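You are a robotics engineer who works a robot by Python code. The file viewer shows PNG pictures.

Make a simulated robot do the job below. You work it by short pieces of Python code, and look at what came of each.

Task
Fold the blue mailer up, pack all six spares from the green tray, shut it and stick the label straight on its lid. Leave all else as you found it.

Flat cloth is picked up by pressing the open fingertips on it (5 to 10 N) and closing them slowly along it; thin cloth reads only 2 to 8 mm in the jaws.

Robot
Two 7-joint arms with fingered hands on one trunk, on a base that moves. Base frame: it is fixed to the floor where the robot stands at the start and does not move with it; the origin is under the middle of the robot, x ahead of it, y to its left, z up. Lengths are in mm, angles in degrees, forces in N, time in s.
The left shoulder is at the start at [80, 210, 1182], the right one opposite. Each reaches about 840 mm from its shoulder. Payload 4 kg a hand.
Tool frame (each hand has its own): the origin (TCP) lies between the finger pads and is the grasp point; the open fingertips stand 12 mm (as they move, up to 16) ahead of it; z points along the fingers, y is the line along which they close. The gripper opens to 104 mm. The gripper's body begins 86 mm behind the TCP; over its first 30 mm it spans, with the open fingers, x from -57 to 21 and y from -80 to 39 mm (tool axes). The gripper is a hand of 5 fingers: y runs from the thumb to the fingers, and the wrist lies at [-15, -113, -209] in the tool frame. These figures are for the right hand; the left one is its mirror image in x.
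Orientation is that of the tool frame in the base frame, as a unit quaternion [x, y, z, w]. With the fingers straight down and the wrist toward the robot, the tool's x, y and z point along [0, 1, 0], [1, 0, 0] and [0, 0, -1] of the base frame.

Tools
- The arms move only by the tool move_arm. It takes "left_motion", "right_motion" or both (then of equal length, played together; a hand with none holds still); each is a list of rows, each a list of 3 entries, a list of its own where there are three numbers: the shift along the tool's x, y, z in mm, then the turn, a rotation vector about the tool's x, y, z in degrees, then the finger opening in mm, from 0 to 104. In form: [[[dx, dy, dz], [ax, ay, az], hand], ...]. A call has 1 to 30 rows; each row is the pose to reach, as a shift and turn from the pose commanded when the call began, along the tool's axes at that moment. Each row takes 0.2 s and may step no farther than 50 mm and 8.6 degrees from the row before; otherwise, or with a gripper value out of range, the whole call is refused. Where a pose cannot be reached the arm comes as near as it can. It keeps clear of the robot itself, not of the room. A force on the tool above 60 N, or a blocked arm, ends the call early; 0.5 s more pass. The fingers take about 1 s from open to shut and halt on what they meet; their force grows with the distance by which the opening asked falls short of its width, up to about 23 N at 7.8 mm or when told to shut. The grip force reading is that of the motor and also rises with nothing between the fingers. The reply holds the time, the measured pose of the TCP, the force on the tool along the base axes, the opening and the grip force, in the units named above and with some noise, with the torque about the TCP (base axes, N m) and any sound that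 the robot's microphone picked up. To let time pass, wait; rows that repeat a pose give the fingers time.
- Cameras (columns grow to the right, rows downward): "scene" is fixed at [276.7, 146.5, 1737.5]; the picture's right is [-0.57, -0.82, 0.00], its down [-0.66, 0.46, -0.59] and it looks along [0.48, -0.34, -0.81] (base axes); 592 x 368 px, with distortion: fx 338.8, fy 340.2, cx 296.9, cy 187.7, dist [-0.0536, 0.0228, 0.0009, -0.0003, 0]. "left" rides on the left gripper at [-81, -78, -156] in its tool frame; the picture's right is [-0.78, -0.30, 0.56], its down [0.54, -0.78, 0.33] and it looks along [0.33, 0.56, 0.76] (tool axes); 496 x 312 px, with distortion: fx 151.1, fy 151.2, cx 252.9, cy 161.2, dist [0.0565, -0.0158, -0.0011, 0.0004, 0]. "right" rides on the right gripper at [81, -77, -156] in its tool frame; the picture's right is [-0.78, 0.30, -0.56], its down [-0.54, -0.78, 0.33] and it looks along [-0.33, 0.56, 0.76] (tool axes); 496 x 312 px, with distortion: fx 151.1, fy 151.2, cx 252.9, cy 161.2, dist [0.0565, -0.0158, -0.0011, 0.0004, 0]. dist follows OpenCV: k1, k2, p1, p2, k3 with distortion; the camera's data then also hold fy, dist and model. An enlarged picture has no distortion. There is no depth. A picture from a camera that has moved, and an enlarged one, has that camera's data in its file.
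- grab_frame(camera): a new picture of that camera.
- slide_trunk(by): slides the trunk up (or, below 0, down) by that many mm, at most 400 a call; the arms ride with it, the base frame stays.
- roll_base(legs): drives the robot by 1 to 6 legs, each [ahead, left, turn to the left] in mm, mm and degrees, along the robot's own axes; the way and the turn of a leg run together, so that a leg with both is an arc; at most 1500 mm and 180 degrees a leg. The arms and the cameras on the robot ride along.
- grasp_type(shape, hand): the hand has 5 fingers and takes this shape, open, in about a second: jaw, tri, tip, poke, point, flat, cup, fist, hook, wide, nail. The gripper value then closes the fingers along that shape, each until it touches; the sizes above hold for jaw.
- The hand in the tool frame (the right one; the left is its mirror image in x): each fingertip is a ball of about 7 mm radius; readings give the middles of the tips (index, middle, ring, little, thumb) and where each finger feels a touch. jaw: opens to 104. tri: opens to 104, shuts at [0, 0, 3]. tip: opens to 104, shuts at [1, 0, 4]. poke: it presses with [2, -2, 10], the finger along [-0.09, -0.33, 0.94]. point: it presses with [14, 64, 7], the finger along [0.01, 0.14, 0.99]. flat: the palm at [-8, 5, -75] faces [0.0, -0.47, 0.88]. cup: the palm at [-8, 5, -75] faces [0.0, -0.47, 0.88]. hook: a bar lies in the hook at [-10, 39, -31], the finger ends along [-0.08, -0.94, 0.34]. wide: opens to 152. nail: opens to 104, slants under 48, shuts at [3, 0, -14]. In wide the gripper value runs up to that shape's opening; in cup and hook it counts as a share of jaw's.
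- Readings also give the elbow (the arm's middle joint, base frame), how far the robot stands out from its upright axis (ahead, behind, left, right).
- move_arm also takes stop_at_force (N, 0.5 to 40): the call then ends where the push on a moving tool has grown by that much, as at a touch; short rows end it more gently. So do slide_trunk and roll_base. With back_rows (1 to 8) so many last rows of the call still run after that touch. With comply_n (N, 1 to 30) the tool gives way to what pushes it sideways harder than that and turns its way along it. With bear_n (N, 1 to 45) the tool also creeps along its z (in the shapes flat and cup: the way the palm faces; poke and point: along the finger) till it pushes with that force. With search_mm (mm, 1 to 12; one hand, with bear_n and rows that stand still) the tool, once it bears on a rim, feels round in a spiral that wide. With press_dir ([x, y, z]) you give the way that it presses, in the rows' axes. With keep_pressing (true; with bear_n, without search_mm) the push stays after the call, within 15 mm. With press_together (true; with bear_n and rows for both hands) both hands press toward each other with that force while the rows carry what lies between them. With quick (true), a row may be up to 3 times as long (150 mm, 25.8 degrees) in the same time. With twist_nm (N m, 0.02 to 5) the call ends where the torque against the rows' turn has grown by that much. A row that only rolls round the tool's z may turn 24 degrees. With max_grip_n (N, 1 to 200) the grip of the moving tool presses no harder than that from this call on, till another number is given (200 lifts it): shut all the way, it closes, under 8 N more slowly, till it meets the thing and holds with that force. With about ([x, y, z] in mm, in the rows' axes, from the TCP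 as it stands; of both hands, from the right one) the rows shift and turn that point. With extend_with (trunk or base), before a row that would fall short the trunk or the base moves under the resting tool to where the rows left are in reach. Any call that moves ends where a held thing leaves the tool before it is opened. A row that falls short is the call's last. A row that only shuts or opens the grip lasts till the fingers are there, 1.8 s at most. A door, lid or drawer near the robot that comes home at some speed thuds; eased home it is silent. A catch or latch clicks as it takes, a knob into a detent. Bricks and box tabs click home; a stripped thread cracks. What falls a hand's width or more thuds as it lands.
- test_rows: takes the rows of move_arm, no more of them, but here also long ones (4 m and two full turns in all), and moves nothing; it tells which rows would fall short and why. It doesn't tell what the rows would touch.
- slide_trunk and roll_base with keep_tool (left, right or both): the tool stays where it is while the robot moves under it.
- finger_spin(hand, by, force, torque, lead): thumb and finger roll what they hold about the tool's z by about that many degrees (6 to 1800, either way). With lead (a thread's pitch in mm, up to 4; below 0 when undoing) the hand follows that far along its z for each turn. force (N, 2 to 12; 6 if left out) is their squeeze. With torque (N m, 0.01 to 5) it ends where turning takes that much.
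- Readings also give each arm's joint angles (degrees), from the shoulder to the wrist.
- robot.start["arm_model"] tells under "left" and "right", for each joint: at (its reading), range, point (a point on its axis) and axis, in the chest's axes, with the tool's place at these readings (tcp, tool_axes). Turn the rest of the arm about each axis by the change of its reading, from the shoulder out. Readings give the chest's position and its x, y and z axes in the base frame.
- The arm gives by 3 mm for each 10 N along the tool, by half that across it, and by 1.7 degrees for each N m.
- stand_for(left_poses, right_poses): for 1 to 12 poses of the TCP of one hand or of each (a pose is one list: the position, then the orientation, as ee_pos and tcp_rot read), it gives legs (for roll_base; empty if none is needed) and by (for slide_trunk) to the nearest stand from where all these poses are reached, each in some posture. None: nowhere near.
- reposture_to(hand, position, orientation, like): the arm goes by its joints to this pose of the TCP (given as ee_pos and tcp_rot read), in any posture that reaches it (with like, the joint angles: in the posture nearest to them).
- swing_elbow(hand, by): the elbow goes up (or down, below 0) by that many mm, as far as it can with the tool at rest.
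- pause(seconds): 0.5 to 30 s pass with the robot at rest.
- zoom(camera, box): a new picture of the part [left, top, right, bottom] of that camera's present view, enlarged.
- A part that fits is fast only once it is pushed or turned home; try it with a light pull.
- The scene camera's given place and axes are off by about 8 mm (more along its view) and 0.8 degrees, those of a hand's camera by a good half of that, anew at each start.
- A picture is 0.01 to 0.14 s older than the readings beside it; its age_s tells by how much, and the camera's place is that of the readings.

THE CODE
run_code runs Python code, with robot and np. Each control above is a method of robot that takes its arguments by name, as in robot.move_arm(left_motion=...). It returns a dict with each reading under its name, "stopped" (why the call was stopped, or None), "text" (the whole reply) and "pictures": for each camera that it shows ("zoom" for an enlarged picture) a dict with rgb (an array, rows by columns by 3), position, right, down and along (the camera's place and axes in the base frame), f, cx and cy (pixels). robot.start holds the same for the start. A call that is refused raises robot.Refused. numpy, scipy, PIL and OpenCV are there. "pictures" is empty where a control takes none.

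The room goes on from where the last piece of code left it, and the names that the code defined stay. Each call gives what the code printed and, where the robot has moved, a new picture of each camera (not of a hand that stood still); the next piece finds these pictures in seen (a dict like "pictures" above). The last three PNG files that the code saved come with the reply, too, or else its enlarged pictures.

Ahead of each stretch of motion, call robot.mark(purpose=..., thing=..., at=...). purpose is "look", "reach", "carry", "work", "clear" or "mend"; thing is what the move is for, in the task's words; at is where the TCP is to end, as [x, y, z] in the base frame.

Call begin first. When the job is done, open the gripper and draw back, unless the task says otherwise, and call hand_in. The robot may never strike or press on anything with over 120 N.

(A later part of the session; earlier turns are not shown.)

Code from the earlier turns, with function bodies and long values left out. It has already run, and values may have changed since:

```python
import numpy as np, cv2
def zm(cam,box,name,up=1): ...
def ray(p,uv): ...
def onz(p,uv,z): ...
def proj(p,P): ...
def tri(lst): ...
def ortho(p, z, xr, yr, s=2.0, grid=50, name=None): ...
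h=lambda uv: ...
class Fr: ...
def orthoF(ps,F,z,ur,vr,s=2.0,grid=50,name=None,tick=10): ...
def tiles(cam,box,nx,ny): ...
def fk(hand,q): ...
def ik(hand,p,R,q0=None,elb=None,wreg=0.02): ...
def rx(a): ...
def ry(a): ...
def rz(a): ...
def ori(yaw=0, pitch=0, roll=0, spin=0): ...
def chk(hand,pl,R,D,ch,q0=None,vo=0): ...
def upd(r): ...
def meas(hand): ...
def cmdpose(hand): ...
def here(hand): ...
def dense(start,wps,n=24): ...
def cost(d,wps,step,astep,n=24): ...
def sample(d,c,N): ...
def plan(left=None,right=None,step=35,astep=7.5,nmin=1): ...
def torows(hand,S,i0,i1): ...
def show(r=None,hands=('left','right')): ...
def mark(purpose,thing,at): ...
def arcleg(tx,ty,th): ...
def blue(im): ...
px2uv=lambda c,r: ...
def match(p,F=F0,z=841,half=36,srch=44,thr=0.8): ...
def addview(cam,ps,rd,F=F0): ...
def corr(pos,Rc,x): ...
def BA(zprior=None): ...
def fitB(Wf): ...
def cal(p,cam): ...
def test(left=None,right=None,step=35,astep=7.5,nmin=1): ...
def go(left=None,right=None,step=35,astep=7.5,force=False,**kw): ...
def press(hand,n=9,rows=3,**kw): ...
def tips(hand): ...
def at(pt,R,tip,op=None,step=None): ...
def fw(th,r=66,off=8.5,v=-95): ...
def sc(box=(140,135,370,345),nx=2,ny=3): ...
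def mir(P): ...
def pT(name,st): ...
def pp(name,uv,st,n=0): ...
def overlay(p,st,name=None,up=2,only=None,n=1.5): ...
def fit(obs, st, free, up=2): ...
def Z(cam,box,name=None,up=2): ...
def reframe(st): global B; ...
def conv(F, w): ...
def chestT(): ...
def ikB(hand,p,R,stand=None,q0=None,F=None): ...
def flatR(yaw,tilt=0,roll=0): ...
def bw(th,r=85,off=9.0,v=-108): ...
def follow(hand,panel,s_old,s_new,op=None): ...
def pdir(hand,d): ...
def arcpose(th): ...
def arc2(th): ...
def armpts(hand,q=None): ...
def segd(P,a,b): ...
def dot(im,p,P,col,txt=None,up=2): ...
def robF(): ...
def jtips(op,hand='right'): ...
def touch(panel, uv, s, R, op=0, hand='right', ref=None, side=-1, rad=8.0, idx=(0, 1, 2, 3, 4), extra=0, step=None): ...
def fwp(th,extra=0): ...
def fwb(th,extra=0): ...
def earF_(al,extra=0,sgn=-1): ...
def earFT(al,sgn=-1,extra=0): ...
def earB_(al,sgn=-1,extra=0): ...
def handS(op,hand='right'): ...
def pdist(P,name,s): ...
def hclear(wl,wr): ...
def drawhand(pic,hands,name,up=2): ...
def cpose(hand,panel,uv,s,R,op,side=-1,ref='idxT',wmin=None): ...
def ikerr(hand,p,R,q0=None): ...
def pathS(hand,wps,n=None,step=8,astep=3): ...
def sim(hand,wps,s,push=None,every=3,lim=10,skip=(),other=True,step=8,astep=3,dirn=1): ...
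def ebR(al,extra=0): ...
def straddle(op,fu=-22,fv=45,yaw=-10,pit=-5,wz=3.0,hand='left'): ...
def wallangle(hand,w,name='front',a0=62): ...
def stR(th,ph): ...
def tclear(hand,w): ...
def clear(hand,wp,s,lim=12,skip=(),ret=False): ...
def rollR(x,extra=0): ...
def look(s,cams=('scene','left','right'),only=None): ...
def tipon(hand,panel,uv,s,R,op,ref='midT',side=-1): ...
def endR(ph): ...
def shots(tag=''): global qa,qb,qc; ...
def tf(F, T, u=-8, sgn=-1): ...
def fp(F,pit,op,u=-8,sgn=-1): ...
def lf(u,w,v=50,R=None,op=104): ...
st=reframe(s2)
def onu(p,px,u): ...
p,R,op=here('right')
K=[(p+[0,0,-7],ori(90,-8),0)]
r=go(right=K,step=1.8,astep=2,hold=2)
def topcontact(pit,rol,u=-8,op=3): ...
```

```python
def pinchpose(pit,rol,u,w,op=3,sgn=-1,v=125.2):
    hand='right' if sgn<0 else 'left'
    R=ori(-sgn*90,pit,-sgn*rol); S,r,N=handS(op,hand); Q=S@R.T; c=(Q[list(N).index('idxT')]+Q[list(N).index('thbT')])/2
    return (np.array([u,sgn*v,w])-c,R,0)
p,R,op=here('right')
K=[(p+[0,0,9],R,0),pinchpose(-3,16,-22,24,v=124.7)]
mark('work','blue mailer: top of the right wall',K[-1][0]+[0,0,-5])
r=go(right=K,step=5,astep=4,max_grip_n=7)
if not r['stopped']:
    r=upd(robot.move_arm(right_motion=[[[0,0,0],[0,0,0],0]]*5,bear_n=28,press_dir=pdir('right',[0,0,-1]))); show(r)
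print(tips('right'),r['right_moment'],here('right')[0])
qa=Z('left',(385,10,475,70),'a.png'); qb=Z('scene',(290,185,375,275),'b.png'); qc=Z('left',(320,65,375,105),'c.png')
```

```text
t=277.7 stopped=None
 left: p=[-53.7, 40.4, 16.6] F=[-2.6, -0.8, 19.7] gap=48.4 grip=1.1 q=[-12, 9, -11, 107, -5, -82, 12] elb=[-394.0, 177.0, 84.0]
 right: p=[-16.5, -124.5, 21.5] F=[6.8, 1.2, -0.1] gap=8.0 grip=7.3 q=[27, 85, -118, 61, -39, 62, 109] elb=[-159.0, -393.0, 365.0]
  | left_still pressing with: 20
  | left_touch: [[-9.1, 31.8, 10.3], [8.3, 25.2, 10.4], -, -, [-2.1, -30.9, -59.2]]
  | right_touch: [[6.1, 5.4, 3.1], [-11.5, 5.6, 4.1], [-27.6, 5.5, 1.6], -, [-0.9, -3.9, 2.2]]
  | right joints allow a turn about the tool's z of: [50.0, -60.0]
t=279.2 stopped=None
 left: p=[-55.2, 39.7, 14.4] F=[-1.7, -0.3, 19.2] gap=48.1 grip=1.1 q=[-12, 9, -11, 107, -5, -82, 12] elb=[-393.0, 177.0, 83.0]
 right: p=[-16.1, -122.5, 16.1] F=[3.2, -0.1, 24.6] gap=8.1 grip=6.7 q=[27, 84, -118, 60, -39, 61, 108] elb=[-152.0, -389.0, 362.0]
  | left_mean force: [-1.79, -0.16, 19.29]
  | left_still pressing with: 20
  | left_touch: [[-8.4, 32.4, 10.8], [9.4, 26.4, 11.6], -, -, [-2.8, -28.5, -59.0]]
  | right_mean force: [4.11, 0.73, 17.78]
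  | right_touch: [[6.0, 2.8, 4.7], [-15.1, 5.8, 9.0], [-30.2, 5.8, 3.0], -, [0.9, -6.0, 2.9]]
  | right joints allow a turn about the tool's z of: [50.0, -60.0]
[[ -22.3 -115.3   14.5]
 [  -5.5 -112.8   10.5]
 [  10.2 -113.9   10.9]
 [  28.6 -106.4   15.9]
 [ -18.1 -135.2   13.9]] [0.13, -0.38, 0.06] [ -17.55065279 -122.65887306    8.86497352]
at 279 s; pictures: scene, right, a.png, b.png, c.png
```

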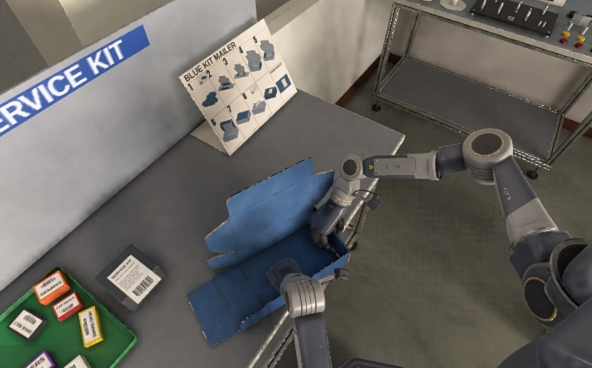

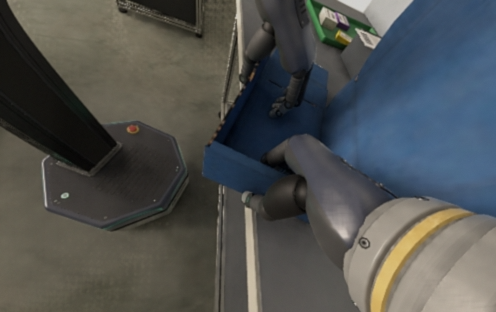

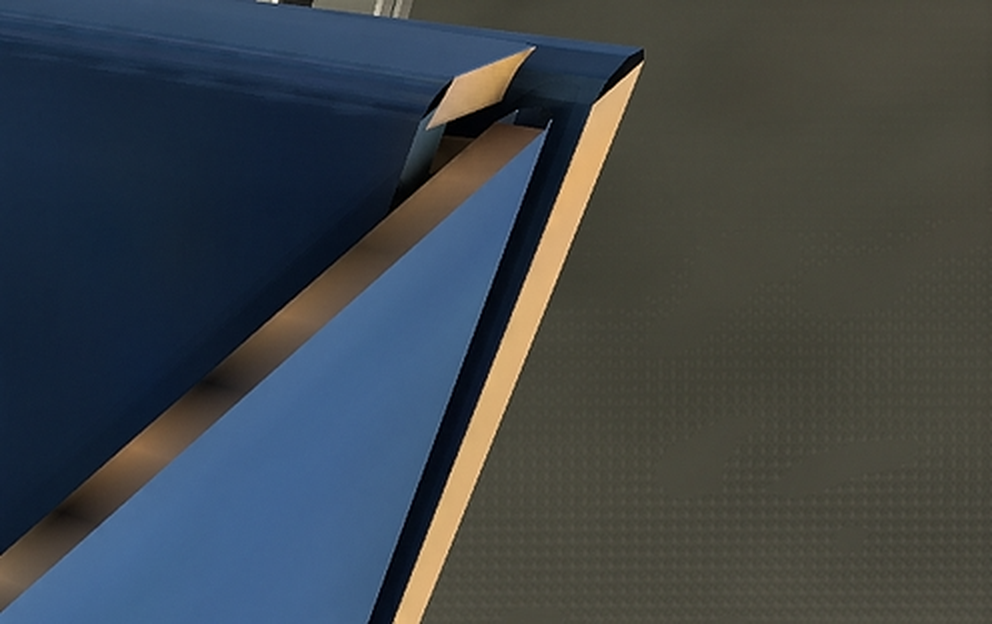

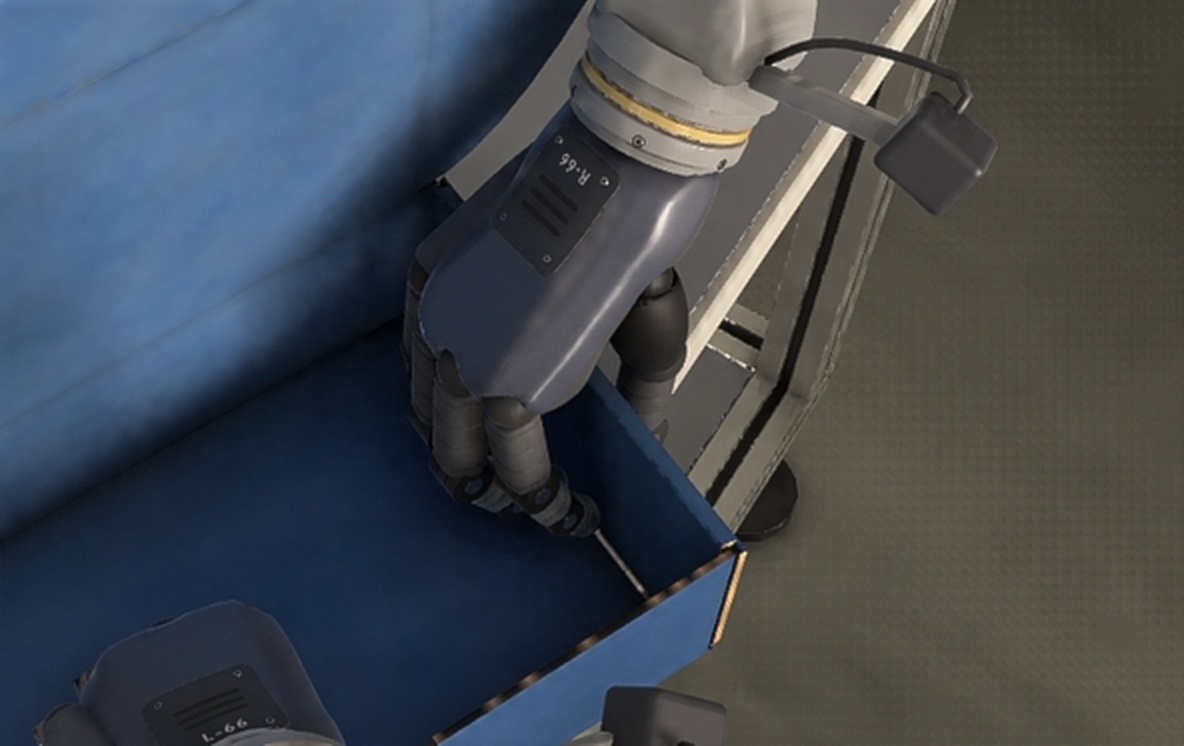

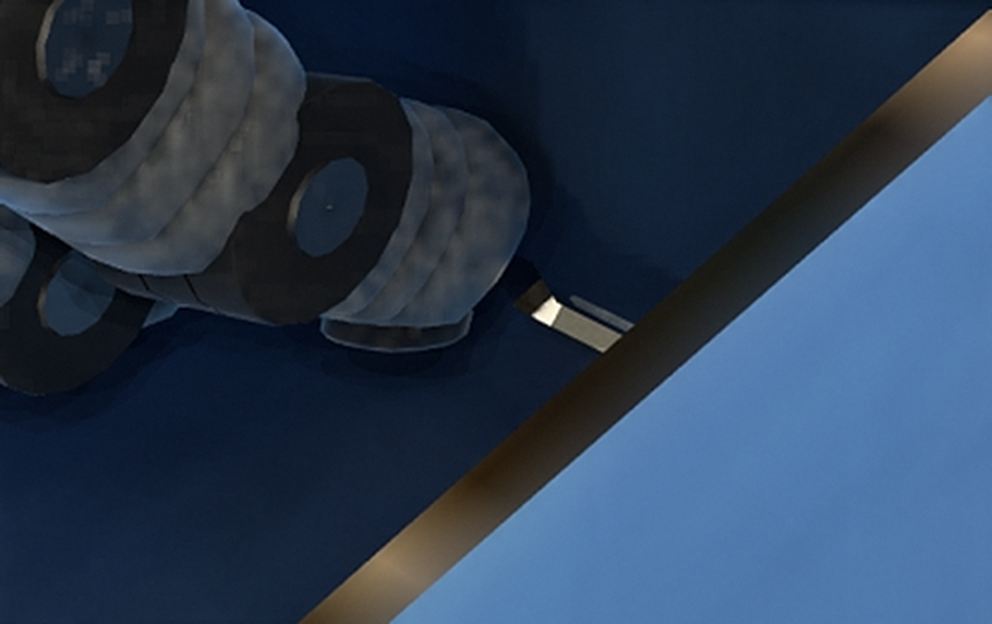

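```python
p,R,op=here('right')
wN=pinchpose(0,25,-42,31,v=124.0)
print(clear('right',wN,st,20),clear('right',(wN[0]+[0,0,-10],wN[1],3),st,20))
K=[(p+[-2,-1,12],R,0),wN]
mark('work','blue mailer: top of the right wall',K[-1][0]+[0,0,-8])
r=go(right=K,step=6,astep=4,max_grip_n=5)
if not r['stopped']:
    r=upd(robot.move_arm(right_motion=[[[0,0,0],[0,0,0],0]]*6,bear_n=28,press_dir=pdir('right',[0,0,-1]))); show(r)
print(tips('right'),r['right_moment'],here('right')[0])
qa=Z('left',(385,10,475,70),'a.png'); qb=Z('scene',(290,185,375,275),'b.png'); qc=Z('left',(250,0,400,105),'c.png')
```

```text
{'base': (11.3, 'rngT', [-13.0, -116.0], 1), 'efR': (-2.8, 'thbT', [-111.0, -167.0], -1), 'ebR': (3.0, 'litT', [106.0, -201.0], 1), 'sideR': (-6.3, 'thbT', [-39.0, -157.0], -1), 'spR': (-1.4, 'pa30', [38.0, -210.0], -1), 'inR': (-2.0, 'midT', [-30.0, -264.0], -1), 'flR': (0.8, 'cuf0', [267.0, -183.0], 1), 'table': (14.3, 'rngT')} {'base': (1.3, 'rngT', [-13.0, -114.0], 1), 'efR': (-1.3, 'thbT', [-101.0, -167.0], -1), 'ebR': (-2.4, 'pa30', [151.0, -168.0], 1), 'sideR': (-5.1, 'pa30', [38.0, -204.0], 1), 'spR': (-9.7, 'pa30', [38.0, -210.0], -1), 'inR': (-9.7, 'pa30', [38.0, -210.0], -1), 'flR': (0.6, 'cuf0', [257.0, -183.0], 1), 'table': (4.3, 'rngT')}
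t=280.9 stopped=None
 left: p=[-54.2, 39.1, 16.4] F=[-2.5, 0.1, 20.3] gap=48.6 grip=0.6 q=[-12, 9, -11, 107, -5, -82, 12] elb=[-393.0, 177.0, 83.0]
 right: p=[-36.7, -124.0, 29.6] F=[2.0, 0.3, 0.4] gap=8.9 grip=4.7 q=[26, 82, -117, 56, -34, 71, 110] elb=[-154.0, -389.0, 351.0]
  | left_still pressing with: 20
  | left_touch: [[-10.2, 31.8, 11.3], [8.3, 25.2, 10.4], -, -, [-1.3, -29.6, -58.5]]
  | right_touch: [[6.0, 4.3, 3.8], [-10.2, 4.7, 3.6], -, -, [0.8, -4.2, 3.7]]
  | right joints allow a turn about the tool's z of: [50.0, -40.0]
t=282.3 stopped=None
 left: p=[-54.9, 39.9, 16.0] F=[-0.3, -0.6, 18.3] gap=48.5 grip=1.0 q=[-12, 9, -11, 107, -5, -82, 12] elb=[-393.0, 177.0, 83.0]
 right: p=[-35.5, -122.4, 22.6] F=[0.0, -0.3, 26.1] gap=10.5 grip=4.9 q=[26, 82, -117, 56, -35, 70, 108] elb=[-155.0, -385.0, 345.0]
  | left_mean force: [-0.76, -0.31, 19.26]
  | left_still pressing with: 20
  | left_touch: [[-9.6, 32.7, 11.4], [9.0, 26.6, 11.7], -, -, [1.9, -27.1, 3.1]]
  | right_mean force: [0.7, 0.68, 17.06]
  | right_touch: [[6.2, 3.8, 3.0], -, [-31.3, 11.1, 7.2], -, [2.0, -7.1, 3.0]]
  | right joints allow a turn about the tool's z of: [50.0, -40.0]
[[ -42.  -113.4   22.2]
 [ -27.2 -111.4   15.6]
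 [ -10.3 -109.1   12.2]
 [   8.9 -104.7   17.6]
 [ -38.6 -134.2   20.2]] [-0.14, -1.17, 0.28] [ -36.95835212 -122.38228127   15.41253486]
at 282 s; pictures: scene, right, a.png, b.png, c.png
```

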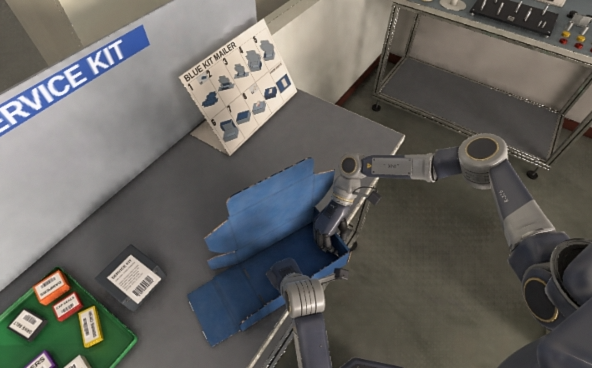

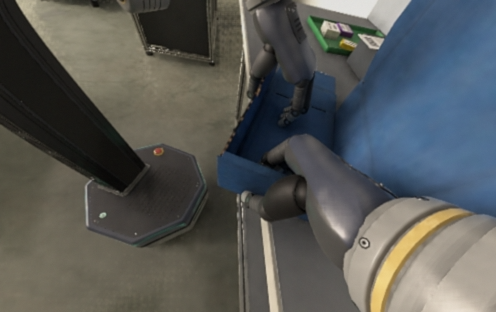

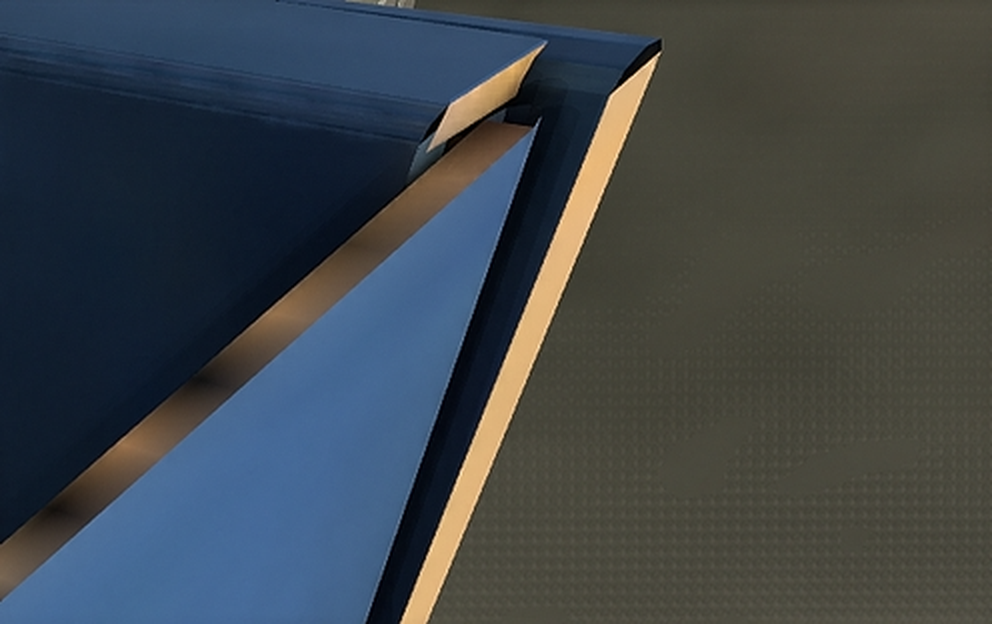

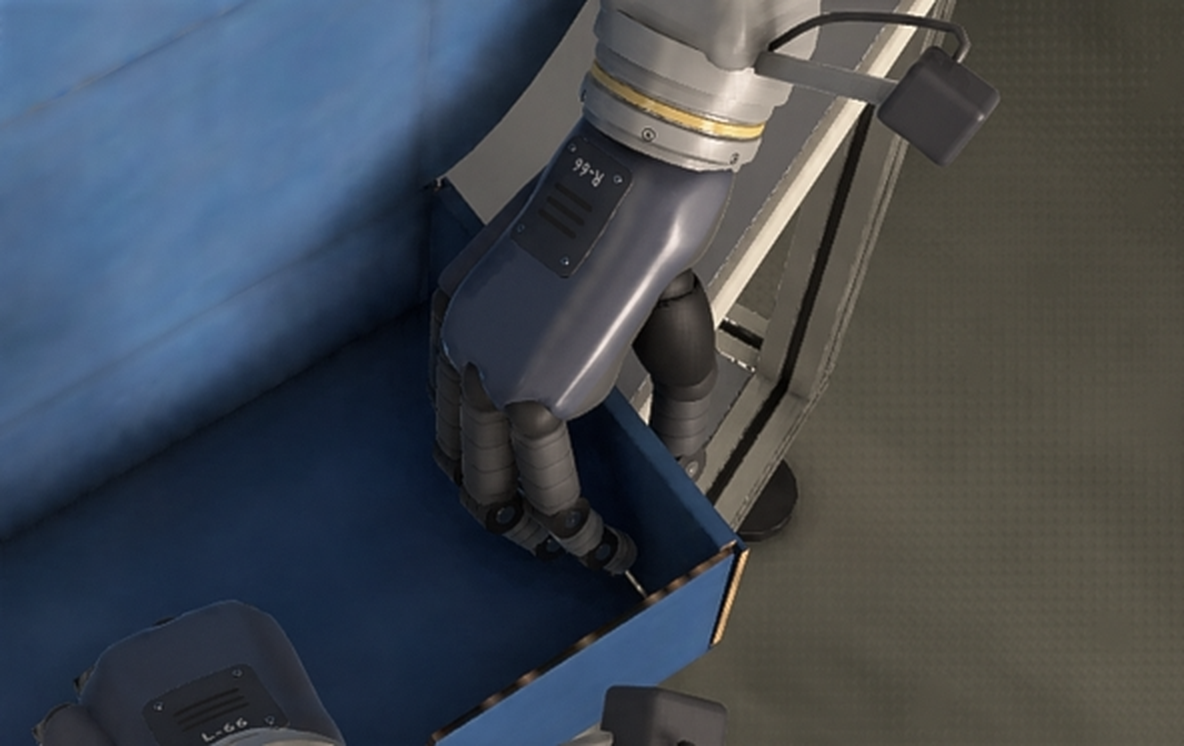

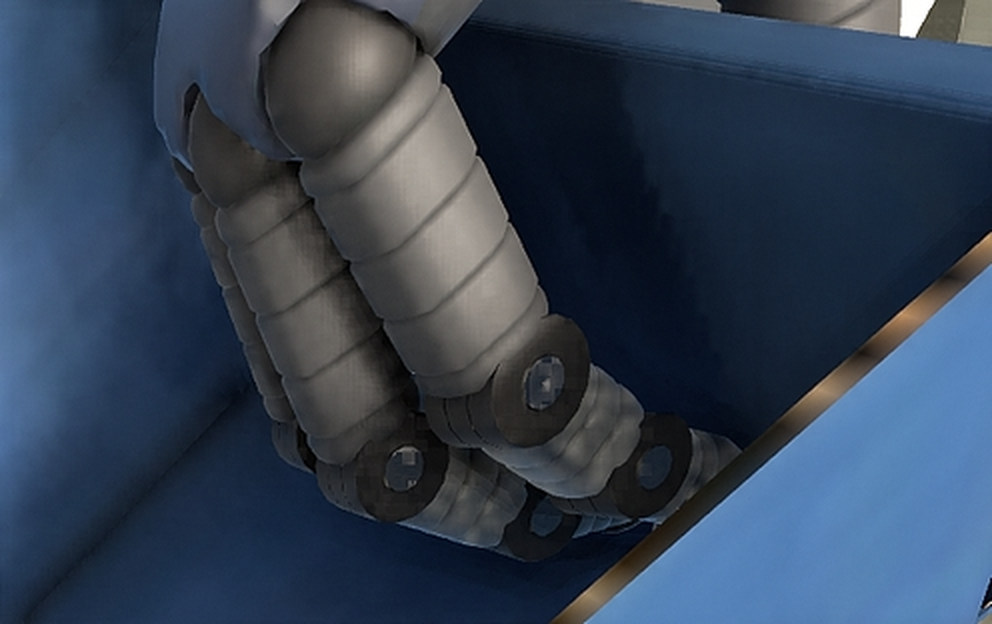

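```python
p,R,op=here('right')
R2=ori(90,0,29.5); ring=jtips(3,'right')[2]; p2=p+R@ring-R2@ring
mark('work','blue mailer: top of the right wall',p2+[0,0,-3])
r=go(right=[(p2,R2,0)],step=3,astep=1.6,hold=4,bear_n=38,press_dir=pdir('right',[0,0,-1]))
print(tips('right'),r['right_moment'],here('right')[0])
qa=Z('left',(385,10,475,70),'a.png'); qb=Z('scene',(290,185,375,275),'b.png'); qc=Z('scene',(330,235,365,265),'c.png')
```

```text
t=284.1 stopped=None
 left: p=[-56.2, 40.1, 16.7] F=[3.1, -0.1, 19.3] gap=48.3 grip=0.5 q=[-12, 9, -11, 107, -6, -82, 12] elb=[-396.0, 178.0, 82.0]
 right: p=[-35.8, -122.3, 22.5] F=[-6.9, 0.7, 39.5] gap=10.1 grip=5.4 q=[24, 80, -117, 51, -34, 73, 108] elb=[-149.0, -375.0, 341.0]
  | left_mean force: [3.46, -1.34, 19.49]
  | left_still pressing with: 20
  | left_touch: [[-10.3, 34.9, 12.0], [8.7, 28.1, 10.9], -, -, [1.3, -25.8, 2.7]]
  | right_mean force: [-6.92, 1.06, 39.26]
  | right_touch: [[6.0, 1.8, 3.0], -, [-30.5, 10.3, 6.1], -, [1.5, -8.4, 3.0]]
  | right joints allow a turn about the tool's z of: [50.0, -30.0]
  | heard: click, click
[[ -41.8 -114.1   22.9]
 [ -27.8 -111.3   15.3]
 [ -10.5 -109.9   13. ]
 [   8.4 -104.5   15.9]
 [ -39.  -136.3   21. ]] [-0.31, -2.96, 0.46] [ -36.91275865 -122.43220822   12.20900742]
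at 284 s; pictures: scene, a.png, b.png, c.png
```

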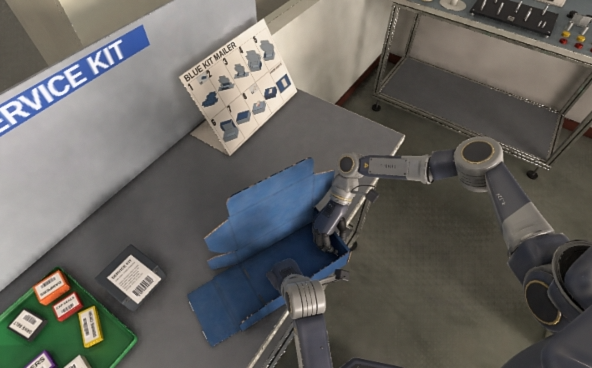

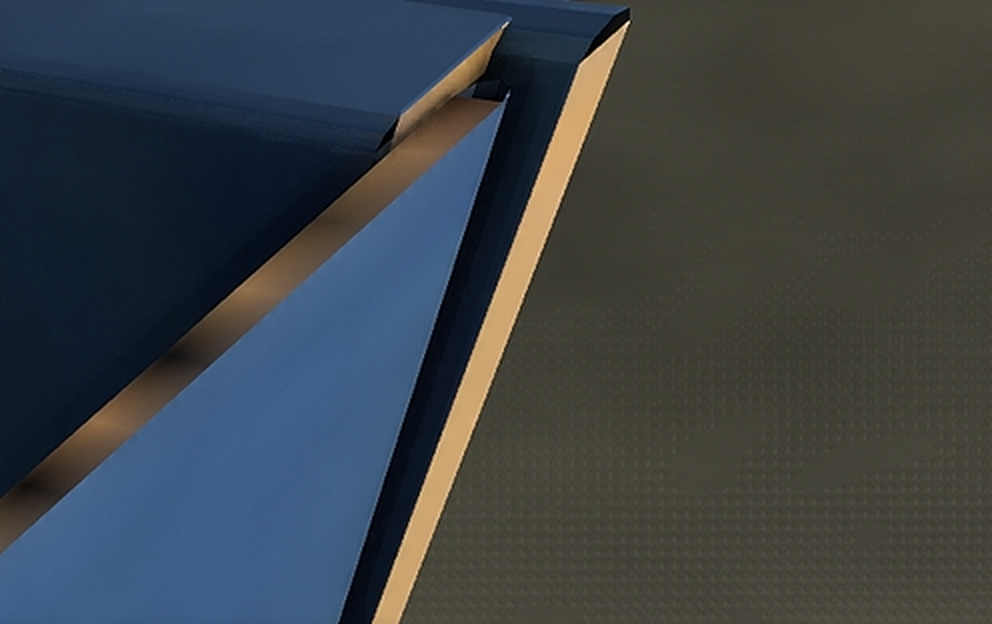

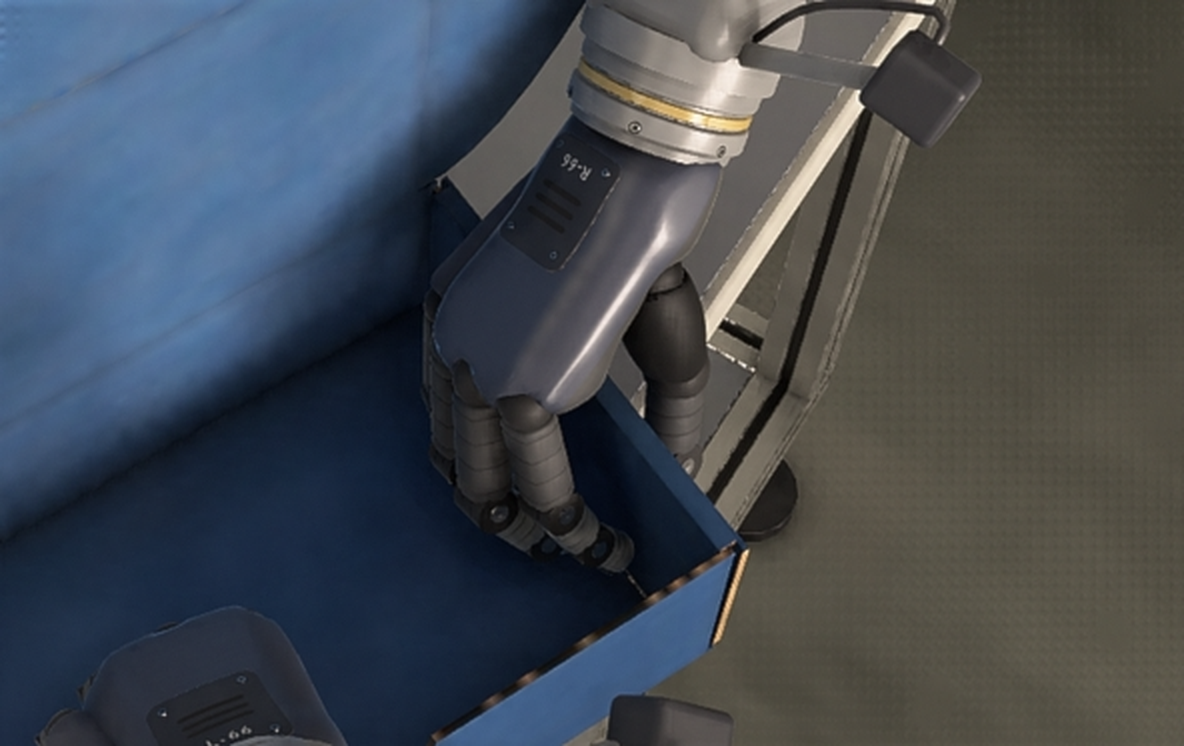

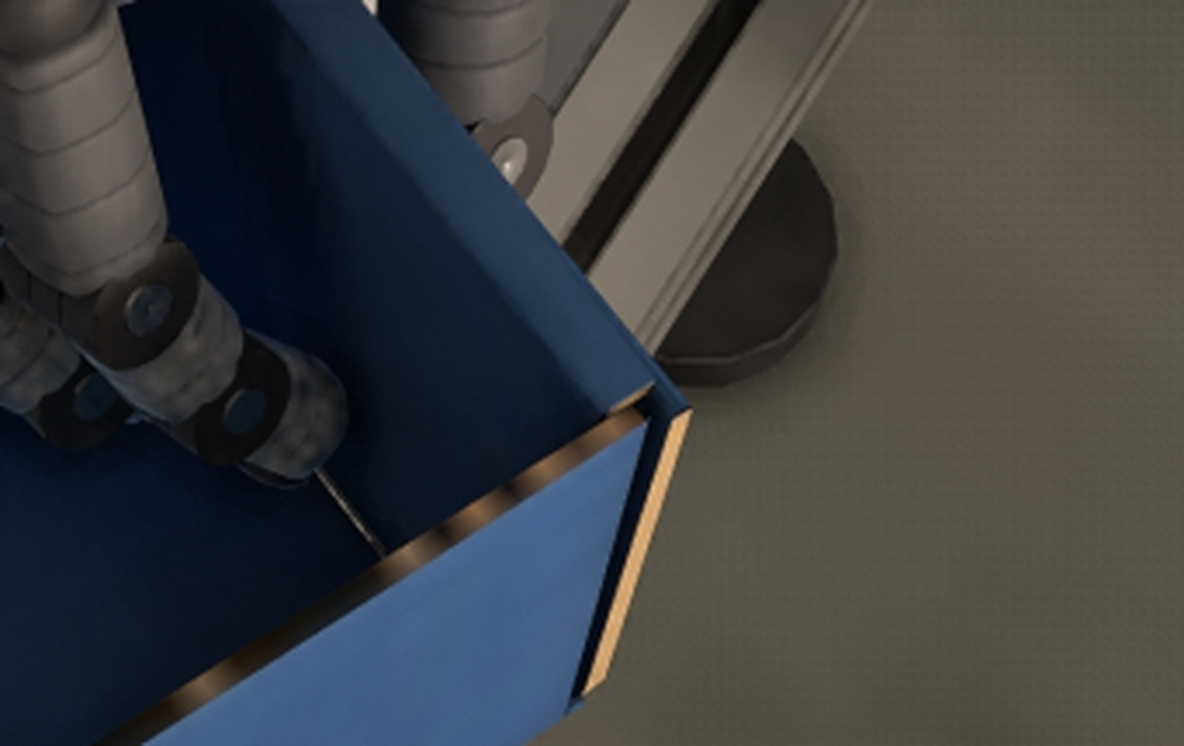

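```python
qs=Z('scene',(170,150,310,360),'s.png'); ql=Z('scene',(190,140,360,280),'l.png')
overlay(qs,dict(st,spR=90,inR=90),'s.png'); overlay(ql,dict(st,spR=90,inR=90),'l.png')
```

```text
at 284 s; pictures: s.png, l.png
```

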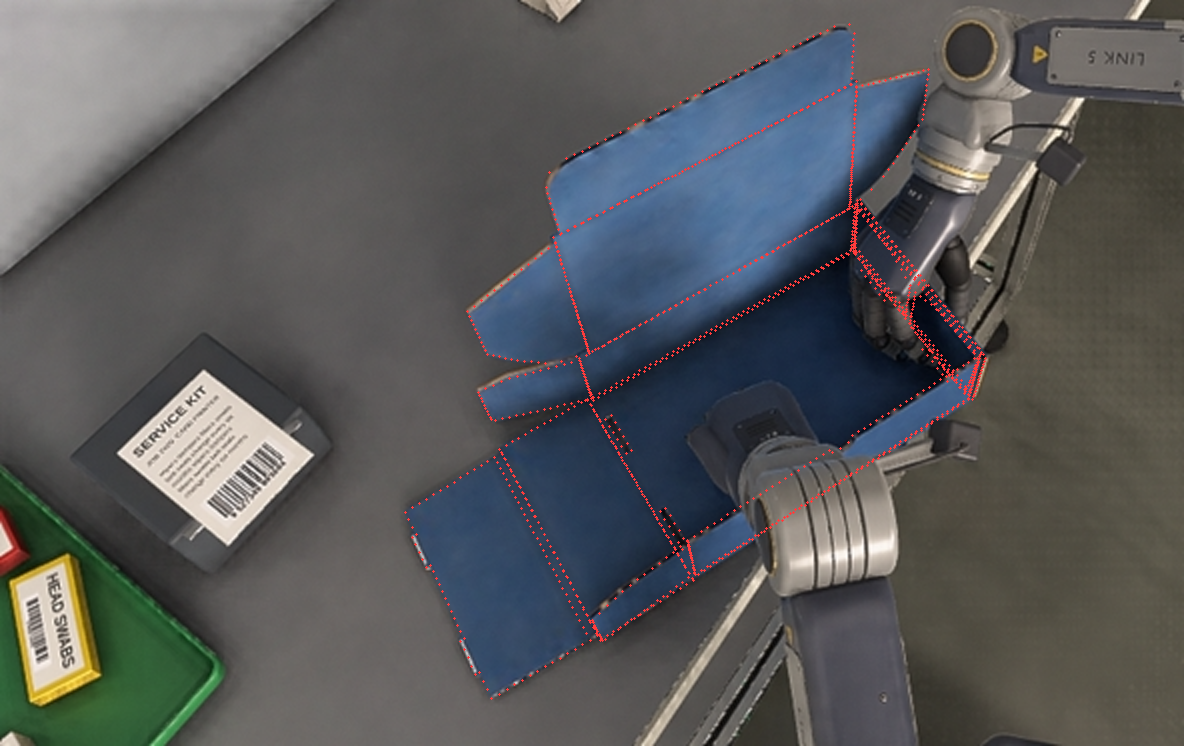

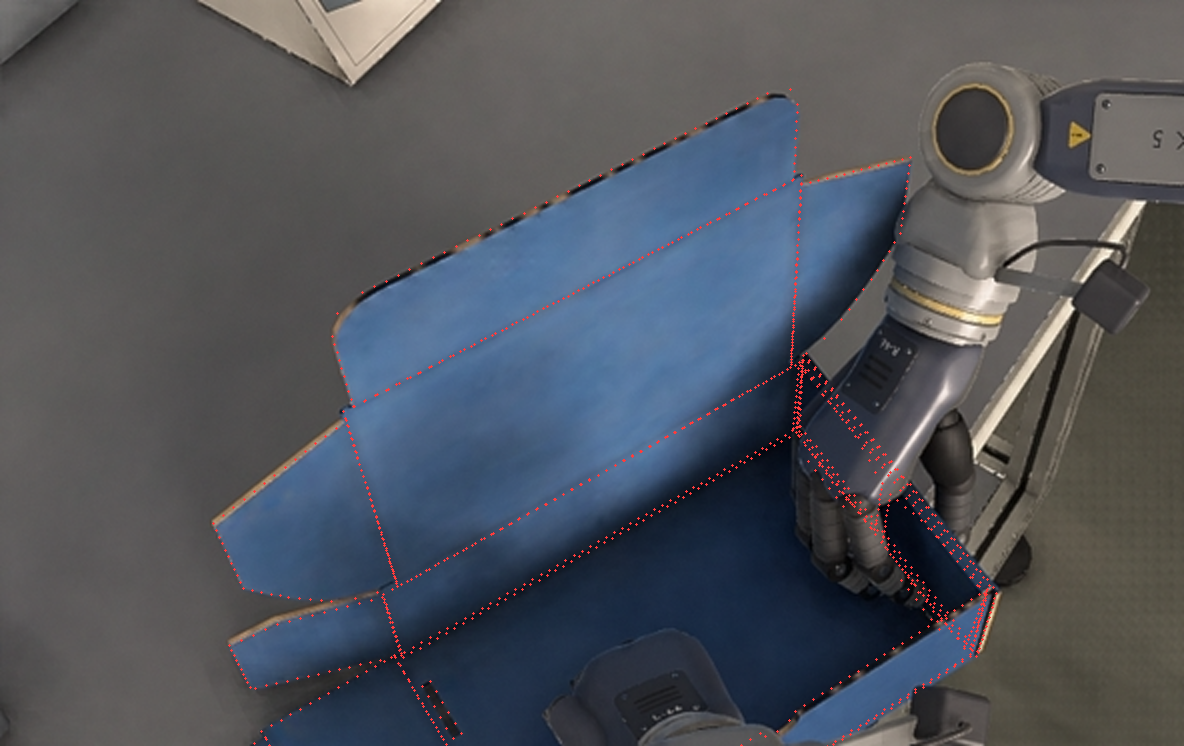

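```python
st.update(spR=90,inR=90,sideR=90,front=91,back=90,efL=-3,ebL=-19)
def mir(w):
    M=np.diag([1,-1,1.]); return (M@w[0],M@w[1]@np.diag([-1,1,1.]))+tuple(w[2:])
def efL(al,extra=0):
    f=lambda v:np.interp(al,[0,30,60,90,115,142],v)
    s=dict(st,efL=al,front=90)
    R=ori(f([-38,-48,-62,-72,-76,-80]),f([24,25,24,18,13,8]),0); op=f([100,100,92,66,42,24])
    p,R,op=tipon('left','efL',(-101,185),s,R,op,ref='thbT')
    return (p-pT('efL',s)[0][:,2]*extra,R,op)
p0,R0,_=here('left')
pre=efL(-3,16)
wpA=[(p0+[-10,2,12],R0,75),(p0+[-14,4,72],R0,90),(np.array([-66,105,112.]),ori(-26,10),100),(pre[0]+[-4,0,66],pre[1],100),(pre[0]+[-2,0,20],pre[1],100),pre]
wpB=[efL(a) for a in (-3,10,22,35,48,60,75,90,103,115,128,140)]
s2=sim('left',wpA+wpB,st,push=('efL',),lim=13,every=3,skip=('spL','inL'))
print(test(left=wpA+wpB)[1])
```

```text
0 [-62, 41, 17] 62 -3 {'base': (1.1, 'midT', [-23.0, 45.0]), 'front': (6.6, 'thb1', [-156.0, 42.0]), 'table': (4.1, 'midT')} 
3 [-68, 43, 39] 79 -3 {} 
6 [-69, 43, 63] 85 -3 {} 
9 [-71, 48, 85] 91 -3 {} 
12 [-69, 69, 95] 94 -3 {} 
15 [-67, 91, 105] 98 -3 {} 
18 [-67, 113, 112] 100 -3 {} 
21 [-70, 135, 112] 100 -3 {} 
24 [-72, 151, 106] 100 -3 {} 
27 [-71, 151, 82] 100 -3 {} 
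30 [-70, 151, 58] 100 -3 {} 
33 [-56, 152, 47] 100 -3 {'efL': (3.9, 'thbT', [-101.0, 185.0])} 
36 [-33, 148, 47] 100 19 {'efL': (0.0, 'thbT', [-101.0, 185.0]), 'sideL': (10.4, 'thbT', [-70.0, 184.0])} 
39 [-18, 135, 47] 97 42 {'efL': (0.3, 'thbT', [-102.0, 184.0]), 'sideL': (10.4, 'thbT', [-48.0, 176.0])} 
42 [-11, 119, 45] 91 61 {'efL': (0.4, 'thbT', [-102.0, 185.0]), 'sideL': (10.4, 'thbT', [-33.0, 162.0])} 
45 [-9, 102, 38] 71 85 {'efL': (0.3, 'thbT', [-102.0, 184.0]), 'sideL': (10.5, 'thbT', [-23.0, 140.0])} 
48 [-16, 82, 31] 43 114 {'base': (10.4, 'thbT', [-23.0, 110.0]), 'efL': (0.2, 'thbT', [-102.0, 184.0])} 
51 [-32, 65, 27] 25 141 {'base': (10.4, 'thbT', [-36.0, 85.0]), 'efL': (0.3, 'thbT', [-102.0, 185.0])} 
18 rows: every row is in reach
at 284 s; pictures: scene
```

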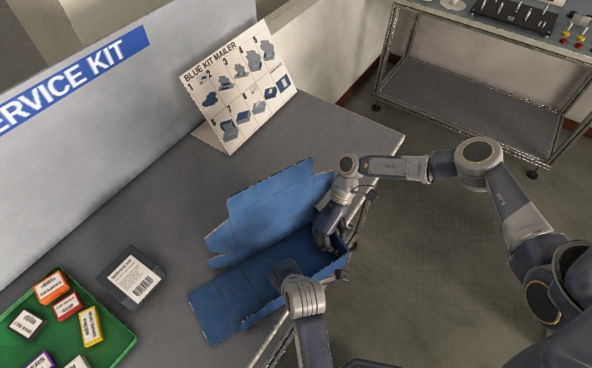

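```python
wpA=[(p0+[-12,3,10],R0,80),(np.array([-68,95,42.]),ori(-22,10),100),(pre[0]+[-3,-8,0],ori(-34,21),100),pre]
sim('left',wpA,st,lim=13,every=2,skip=('spL','inL'))
ok,t=test(left=wpA+wpB); print(t)
mark('work','blue mailer: hold it down',here('right')[0])
press('right',30,rows=2,press_dir=pdir('right',[0,0,-1]),max_grip_n=14)
mark('reach','blue mailer: front left ear',pre[0])
r=go(left=wpA,step=22,astep=6)
P=look(st,('left',))
```

```text
0 [-63, 42, 16] 64  {'base': (-0.0, 'midT', [-23.0, 46.0]), 'front': (7.3, 'thb1', [-156.0, 43.0]), 'table': (3.0, 'midT')} 
2 [-69, 50, 24] 83  {'base': (9.0, 'midT', [-19.0, 51.0]), 'table': (12.0, 'midT')} 
4 [-68, 65, 30] 88  {} 
6 [-68, 80, 36] 94  {} 
8 [-68, 94, 42] 100  {} 
10 [-69, 110, 43] 100  {} 
12 [-70, 125, 45] 100  {} 
14 [-71, 141, 46] 100  {} 
16 [-69, 151, 47] 100  {} 
14 rows: every row is in reach
t=284.9 stopped=None
 right: p=[-35.6, -122.1, 22.5] F=[-6.9, 0.9, 30.7] gap=8.2 grip=14.4 q=[24, 80, -117, 51, -34, 74, 108] elb=[-148.0, -377.0, 341.0]
  | left_mean force: [2.42, -1.35, 19.6]
  | left_still pressing with: 20
  | left_touch: [[-10.3, 34.6, 11.3], [9.4, 28.6, 11.6], -, -, [1.3, -25.8, 3.1]]
  | right_mean force: [-6.81, 1.25, 34.19]
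  | right_still pressing with: 30
  | right_touch: [[5.4, 2.3, 3.4], [-10.9, 2.4, 1.4], [-31.3, 10.1, 6.1], -, [2.6, -6.1, 3.2]]
  | right joints allow a turn about the tool's z of: [50.0, -30.0]
t=287.8 stopped=None
 left: p=[-68.1, 153.6, 39.2] F=[0.0, 0.0, 0.2] gap=97.4 grip=0.1 q=[10, -4, 13, 111, 51, -76, -59] elb=[-460.0, 165.0, 84.0]
 right: p=[-34.7, -119.8, 23.1] F=[-7.9, 1.3, 30.0] gap=8.2 grip=13.9 q=[24, 80, -117, 52, -34, 73, 108] elb=[-150.0, -375.0, 340.0]
  | right_still pressing with: 30
  | right_touch: [[6.5, 3.3, 3.2], [-11.3, 2.8, 1.7], [-30.9, 10.0, 6.9], -, [1.6, -6.3, 3.6]]
  | left joints allow a turn about the tool's z of: [260.0, -130.0]
at 288 s; pictures: scene, left, l.png
```

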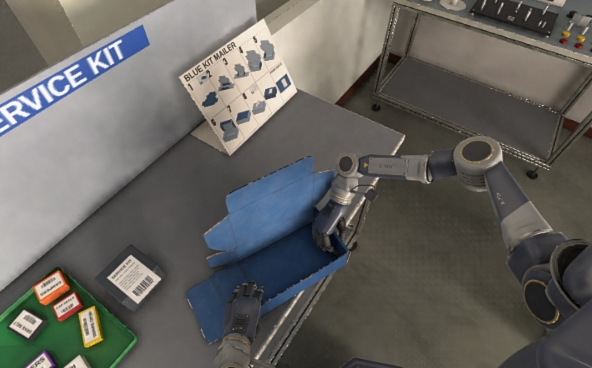

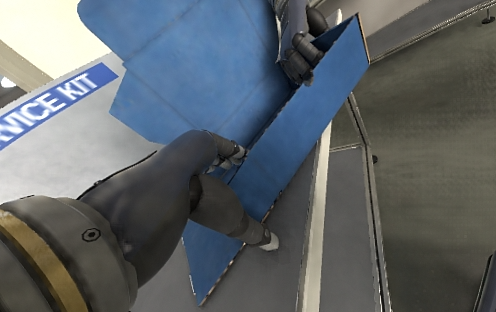

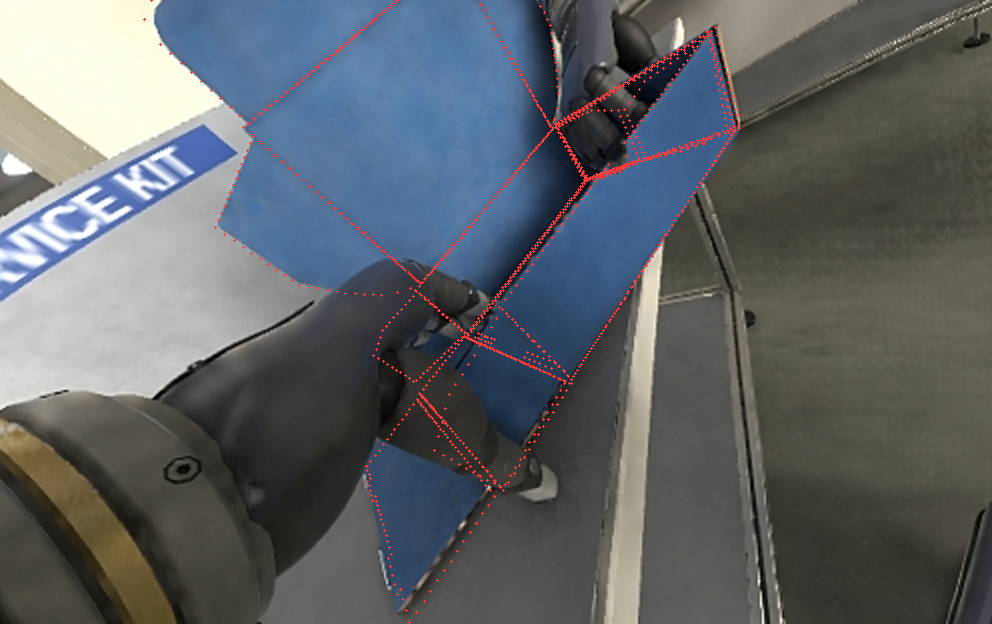

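```python
print(here('left')[0],pre[0],here('right')[0])
d=(here('right')[1].T@np.array([-2.0,0,0])).round(2).tolist()
r=upd(robot.move_arm(right_motion=[[d,[0,0,0],0]]*3,bear_n=30,keep_pressing=True,press_dir=pdir('right',[0,0,-1]))); show(r)
qs=Z('scene',(170,150,310,360),'s.png'); overlay(qs,st,'s.png')
```

```text
[-68.08519097 153.64857786  39.2       ] [-68.60558634 151.48291262  46.65295258] [ -35.05824653 -119.96658534   15.47853942]
t=288.5 stopped=None
 left: p=[-67.9, 153.4, 38.9] F=[0.1, 0.2, -0.4] gap=97.4 grip=0.0 q=[10, -4, 13, 111, 51, -76, -59] elb=[-460.0, 165.0, 84.0]
 right: p=[-34.9, -119.8, 23.2] F=[-5.5, 2.2, 29.5] gap=8.2 grip=13.8 q=[24, 80, -117, 52, -34, 73, 108] elb=[-151.0, -377.0, 342.0]
  | left_mean force: [0.1, 0.1, 0.55]
  | right_mean force: [-5.87, 1.95, 30.95]
  | right_still pressing with: 30
  | right_touch: [[7.3, 3.2, 2.9], [-11.0, 2.7, 2.7], [-30.5, 8.9, 6.7], -, [2.1, -5.9, 3.1]]
  | right joints allow a turn about the tool's z of: [50.0, -30.0]
at 289 s; pictures: scene, s.png
```

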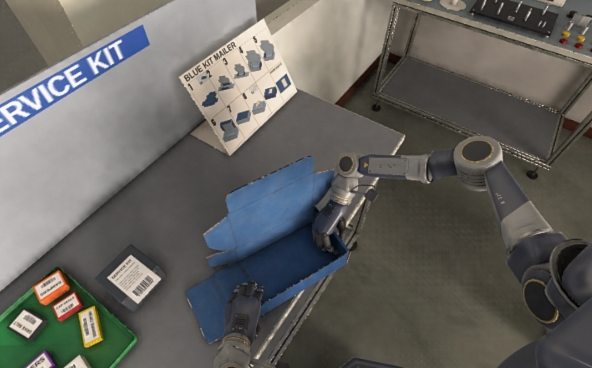

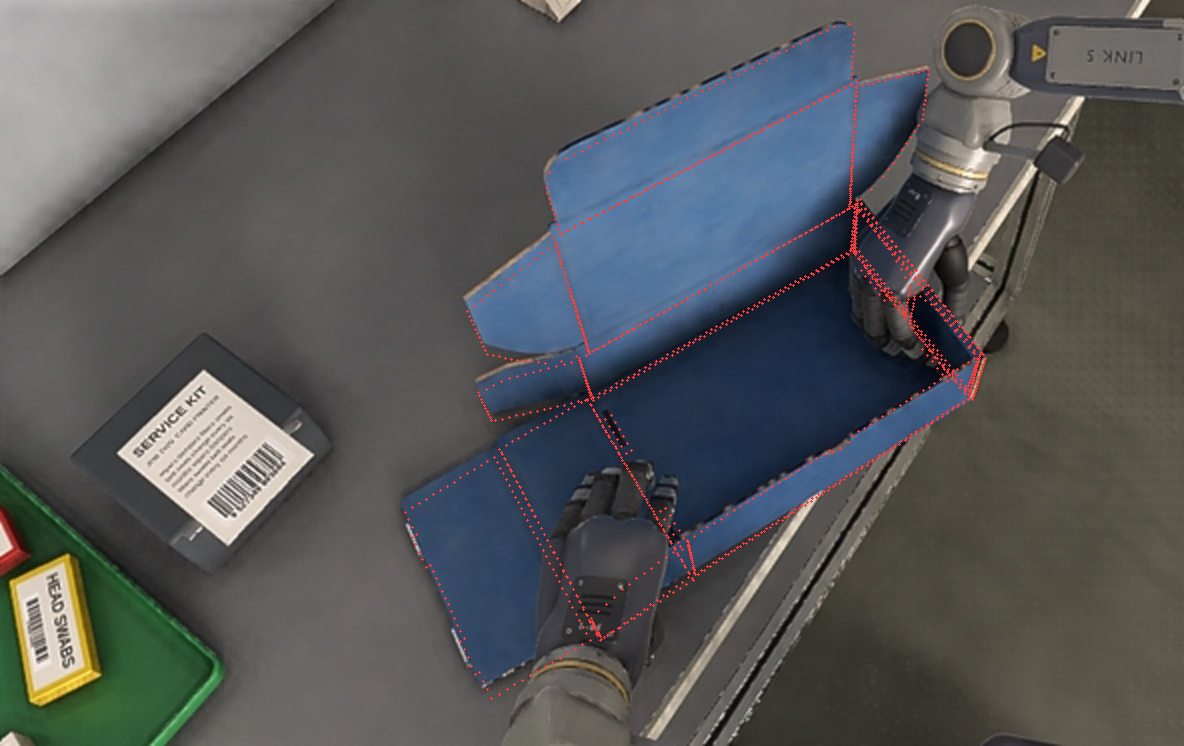

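```python
d=(here('right')[1].T@np.array([-4.0,0.8,0])).round(2).tolist()
r=upd(robot.move_arm(right_motion=[[d,[0,0,0],0]]*3,bear_n=30,keep_pressing=True,press_dir=pdir('right',[0,0,-1]))); show(r,('right',)); print(r['right_moment'])
qs=Z('scene',(170,150,310,360),'s.png')
```

```text
t=289.3 stopped=None
 right: p=[-37.0, -121.6, 22.3] F=[0.7, 1.5, 29.9] gap=8.2 grip=14.1 q=[25, 81, -117, 52, -34, 73, 109] elb=[-153.0, -377.0, 343.0]
  | left_mean force: [-0.06, 0.06, -0.34]
  | right_mean force: [-0.39, 1.09, 30.23]
  | right_still pressing with: 30
  | right_touch: [[5.7, 2.8, 2.9], [-11.0, 3.5, 2.3], [-30.8, 10.4, 6.1], -, [1.2, -5.8, 2.7]]
  | right joints allow a turn about the tool's z of: [50.0, -30.0]
[-0.36, -2.59, 0.4]
at 289 s; pictures: scene, s.png
```

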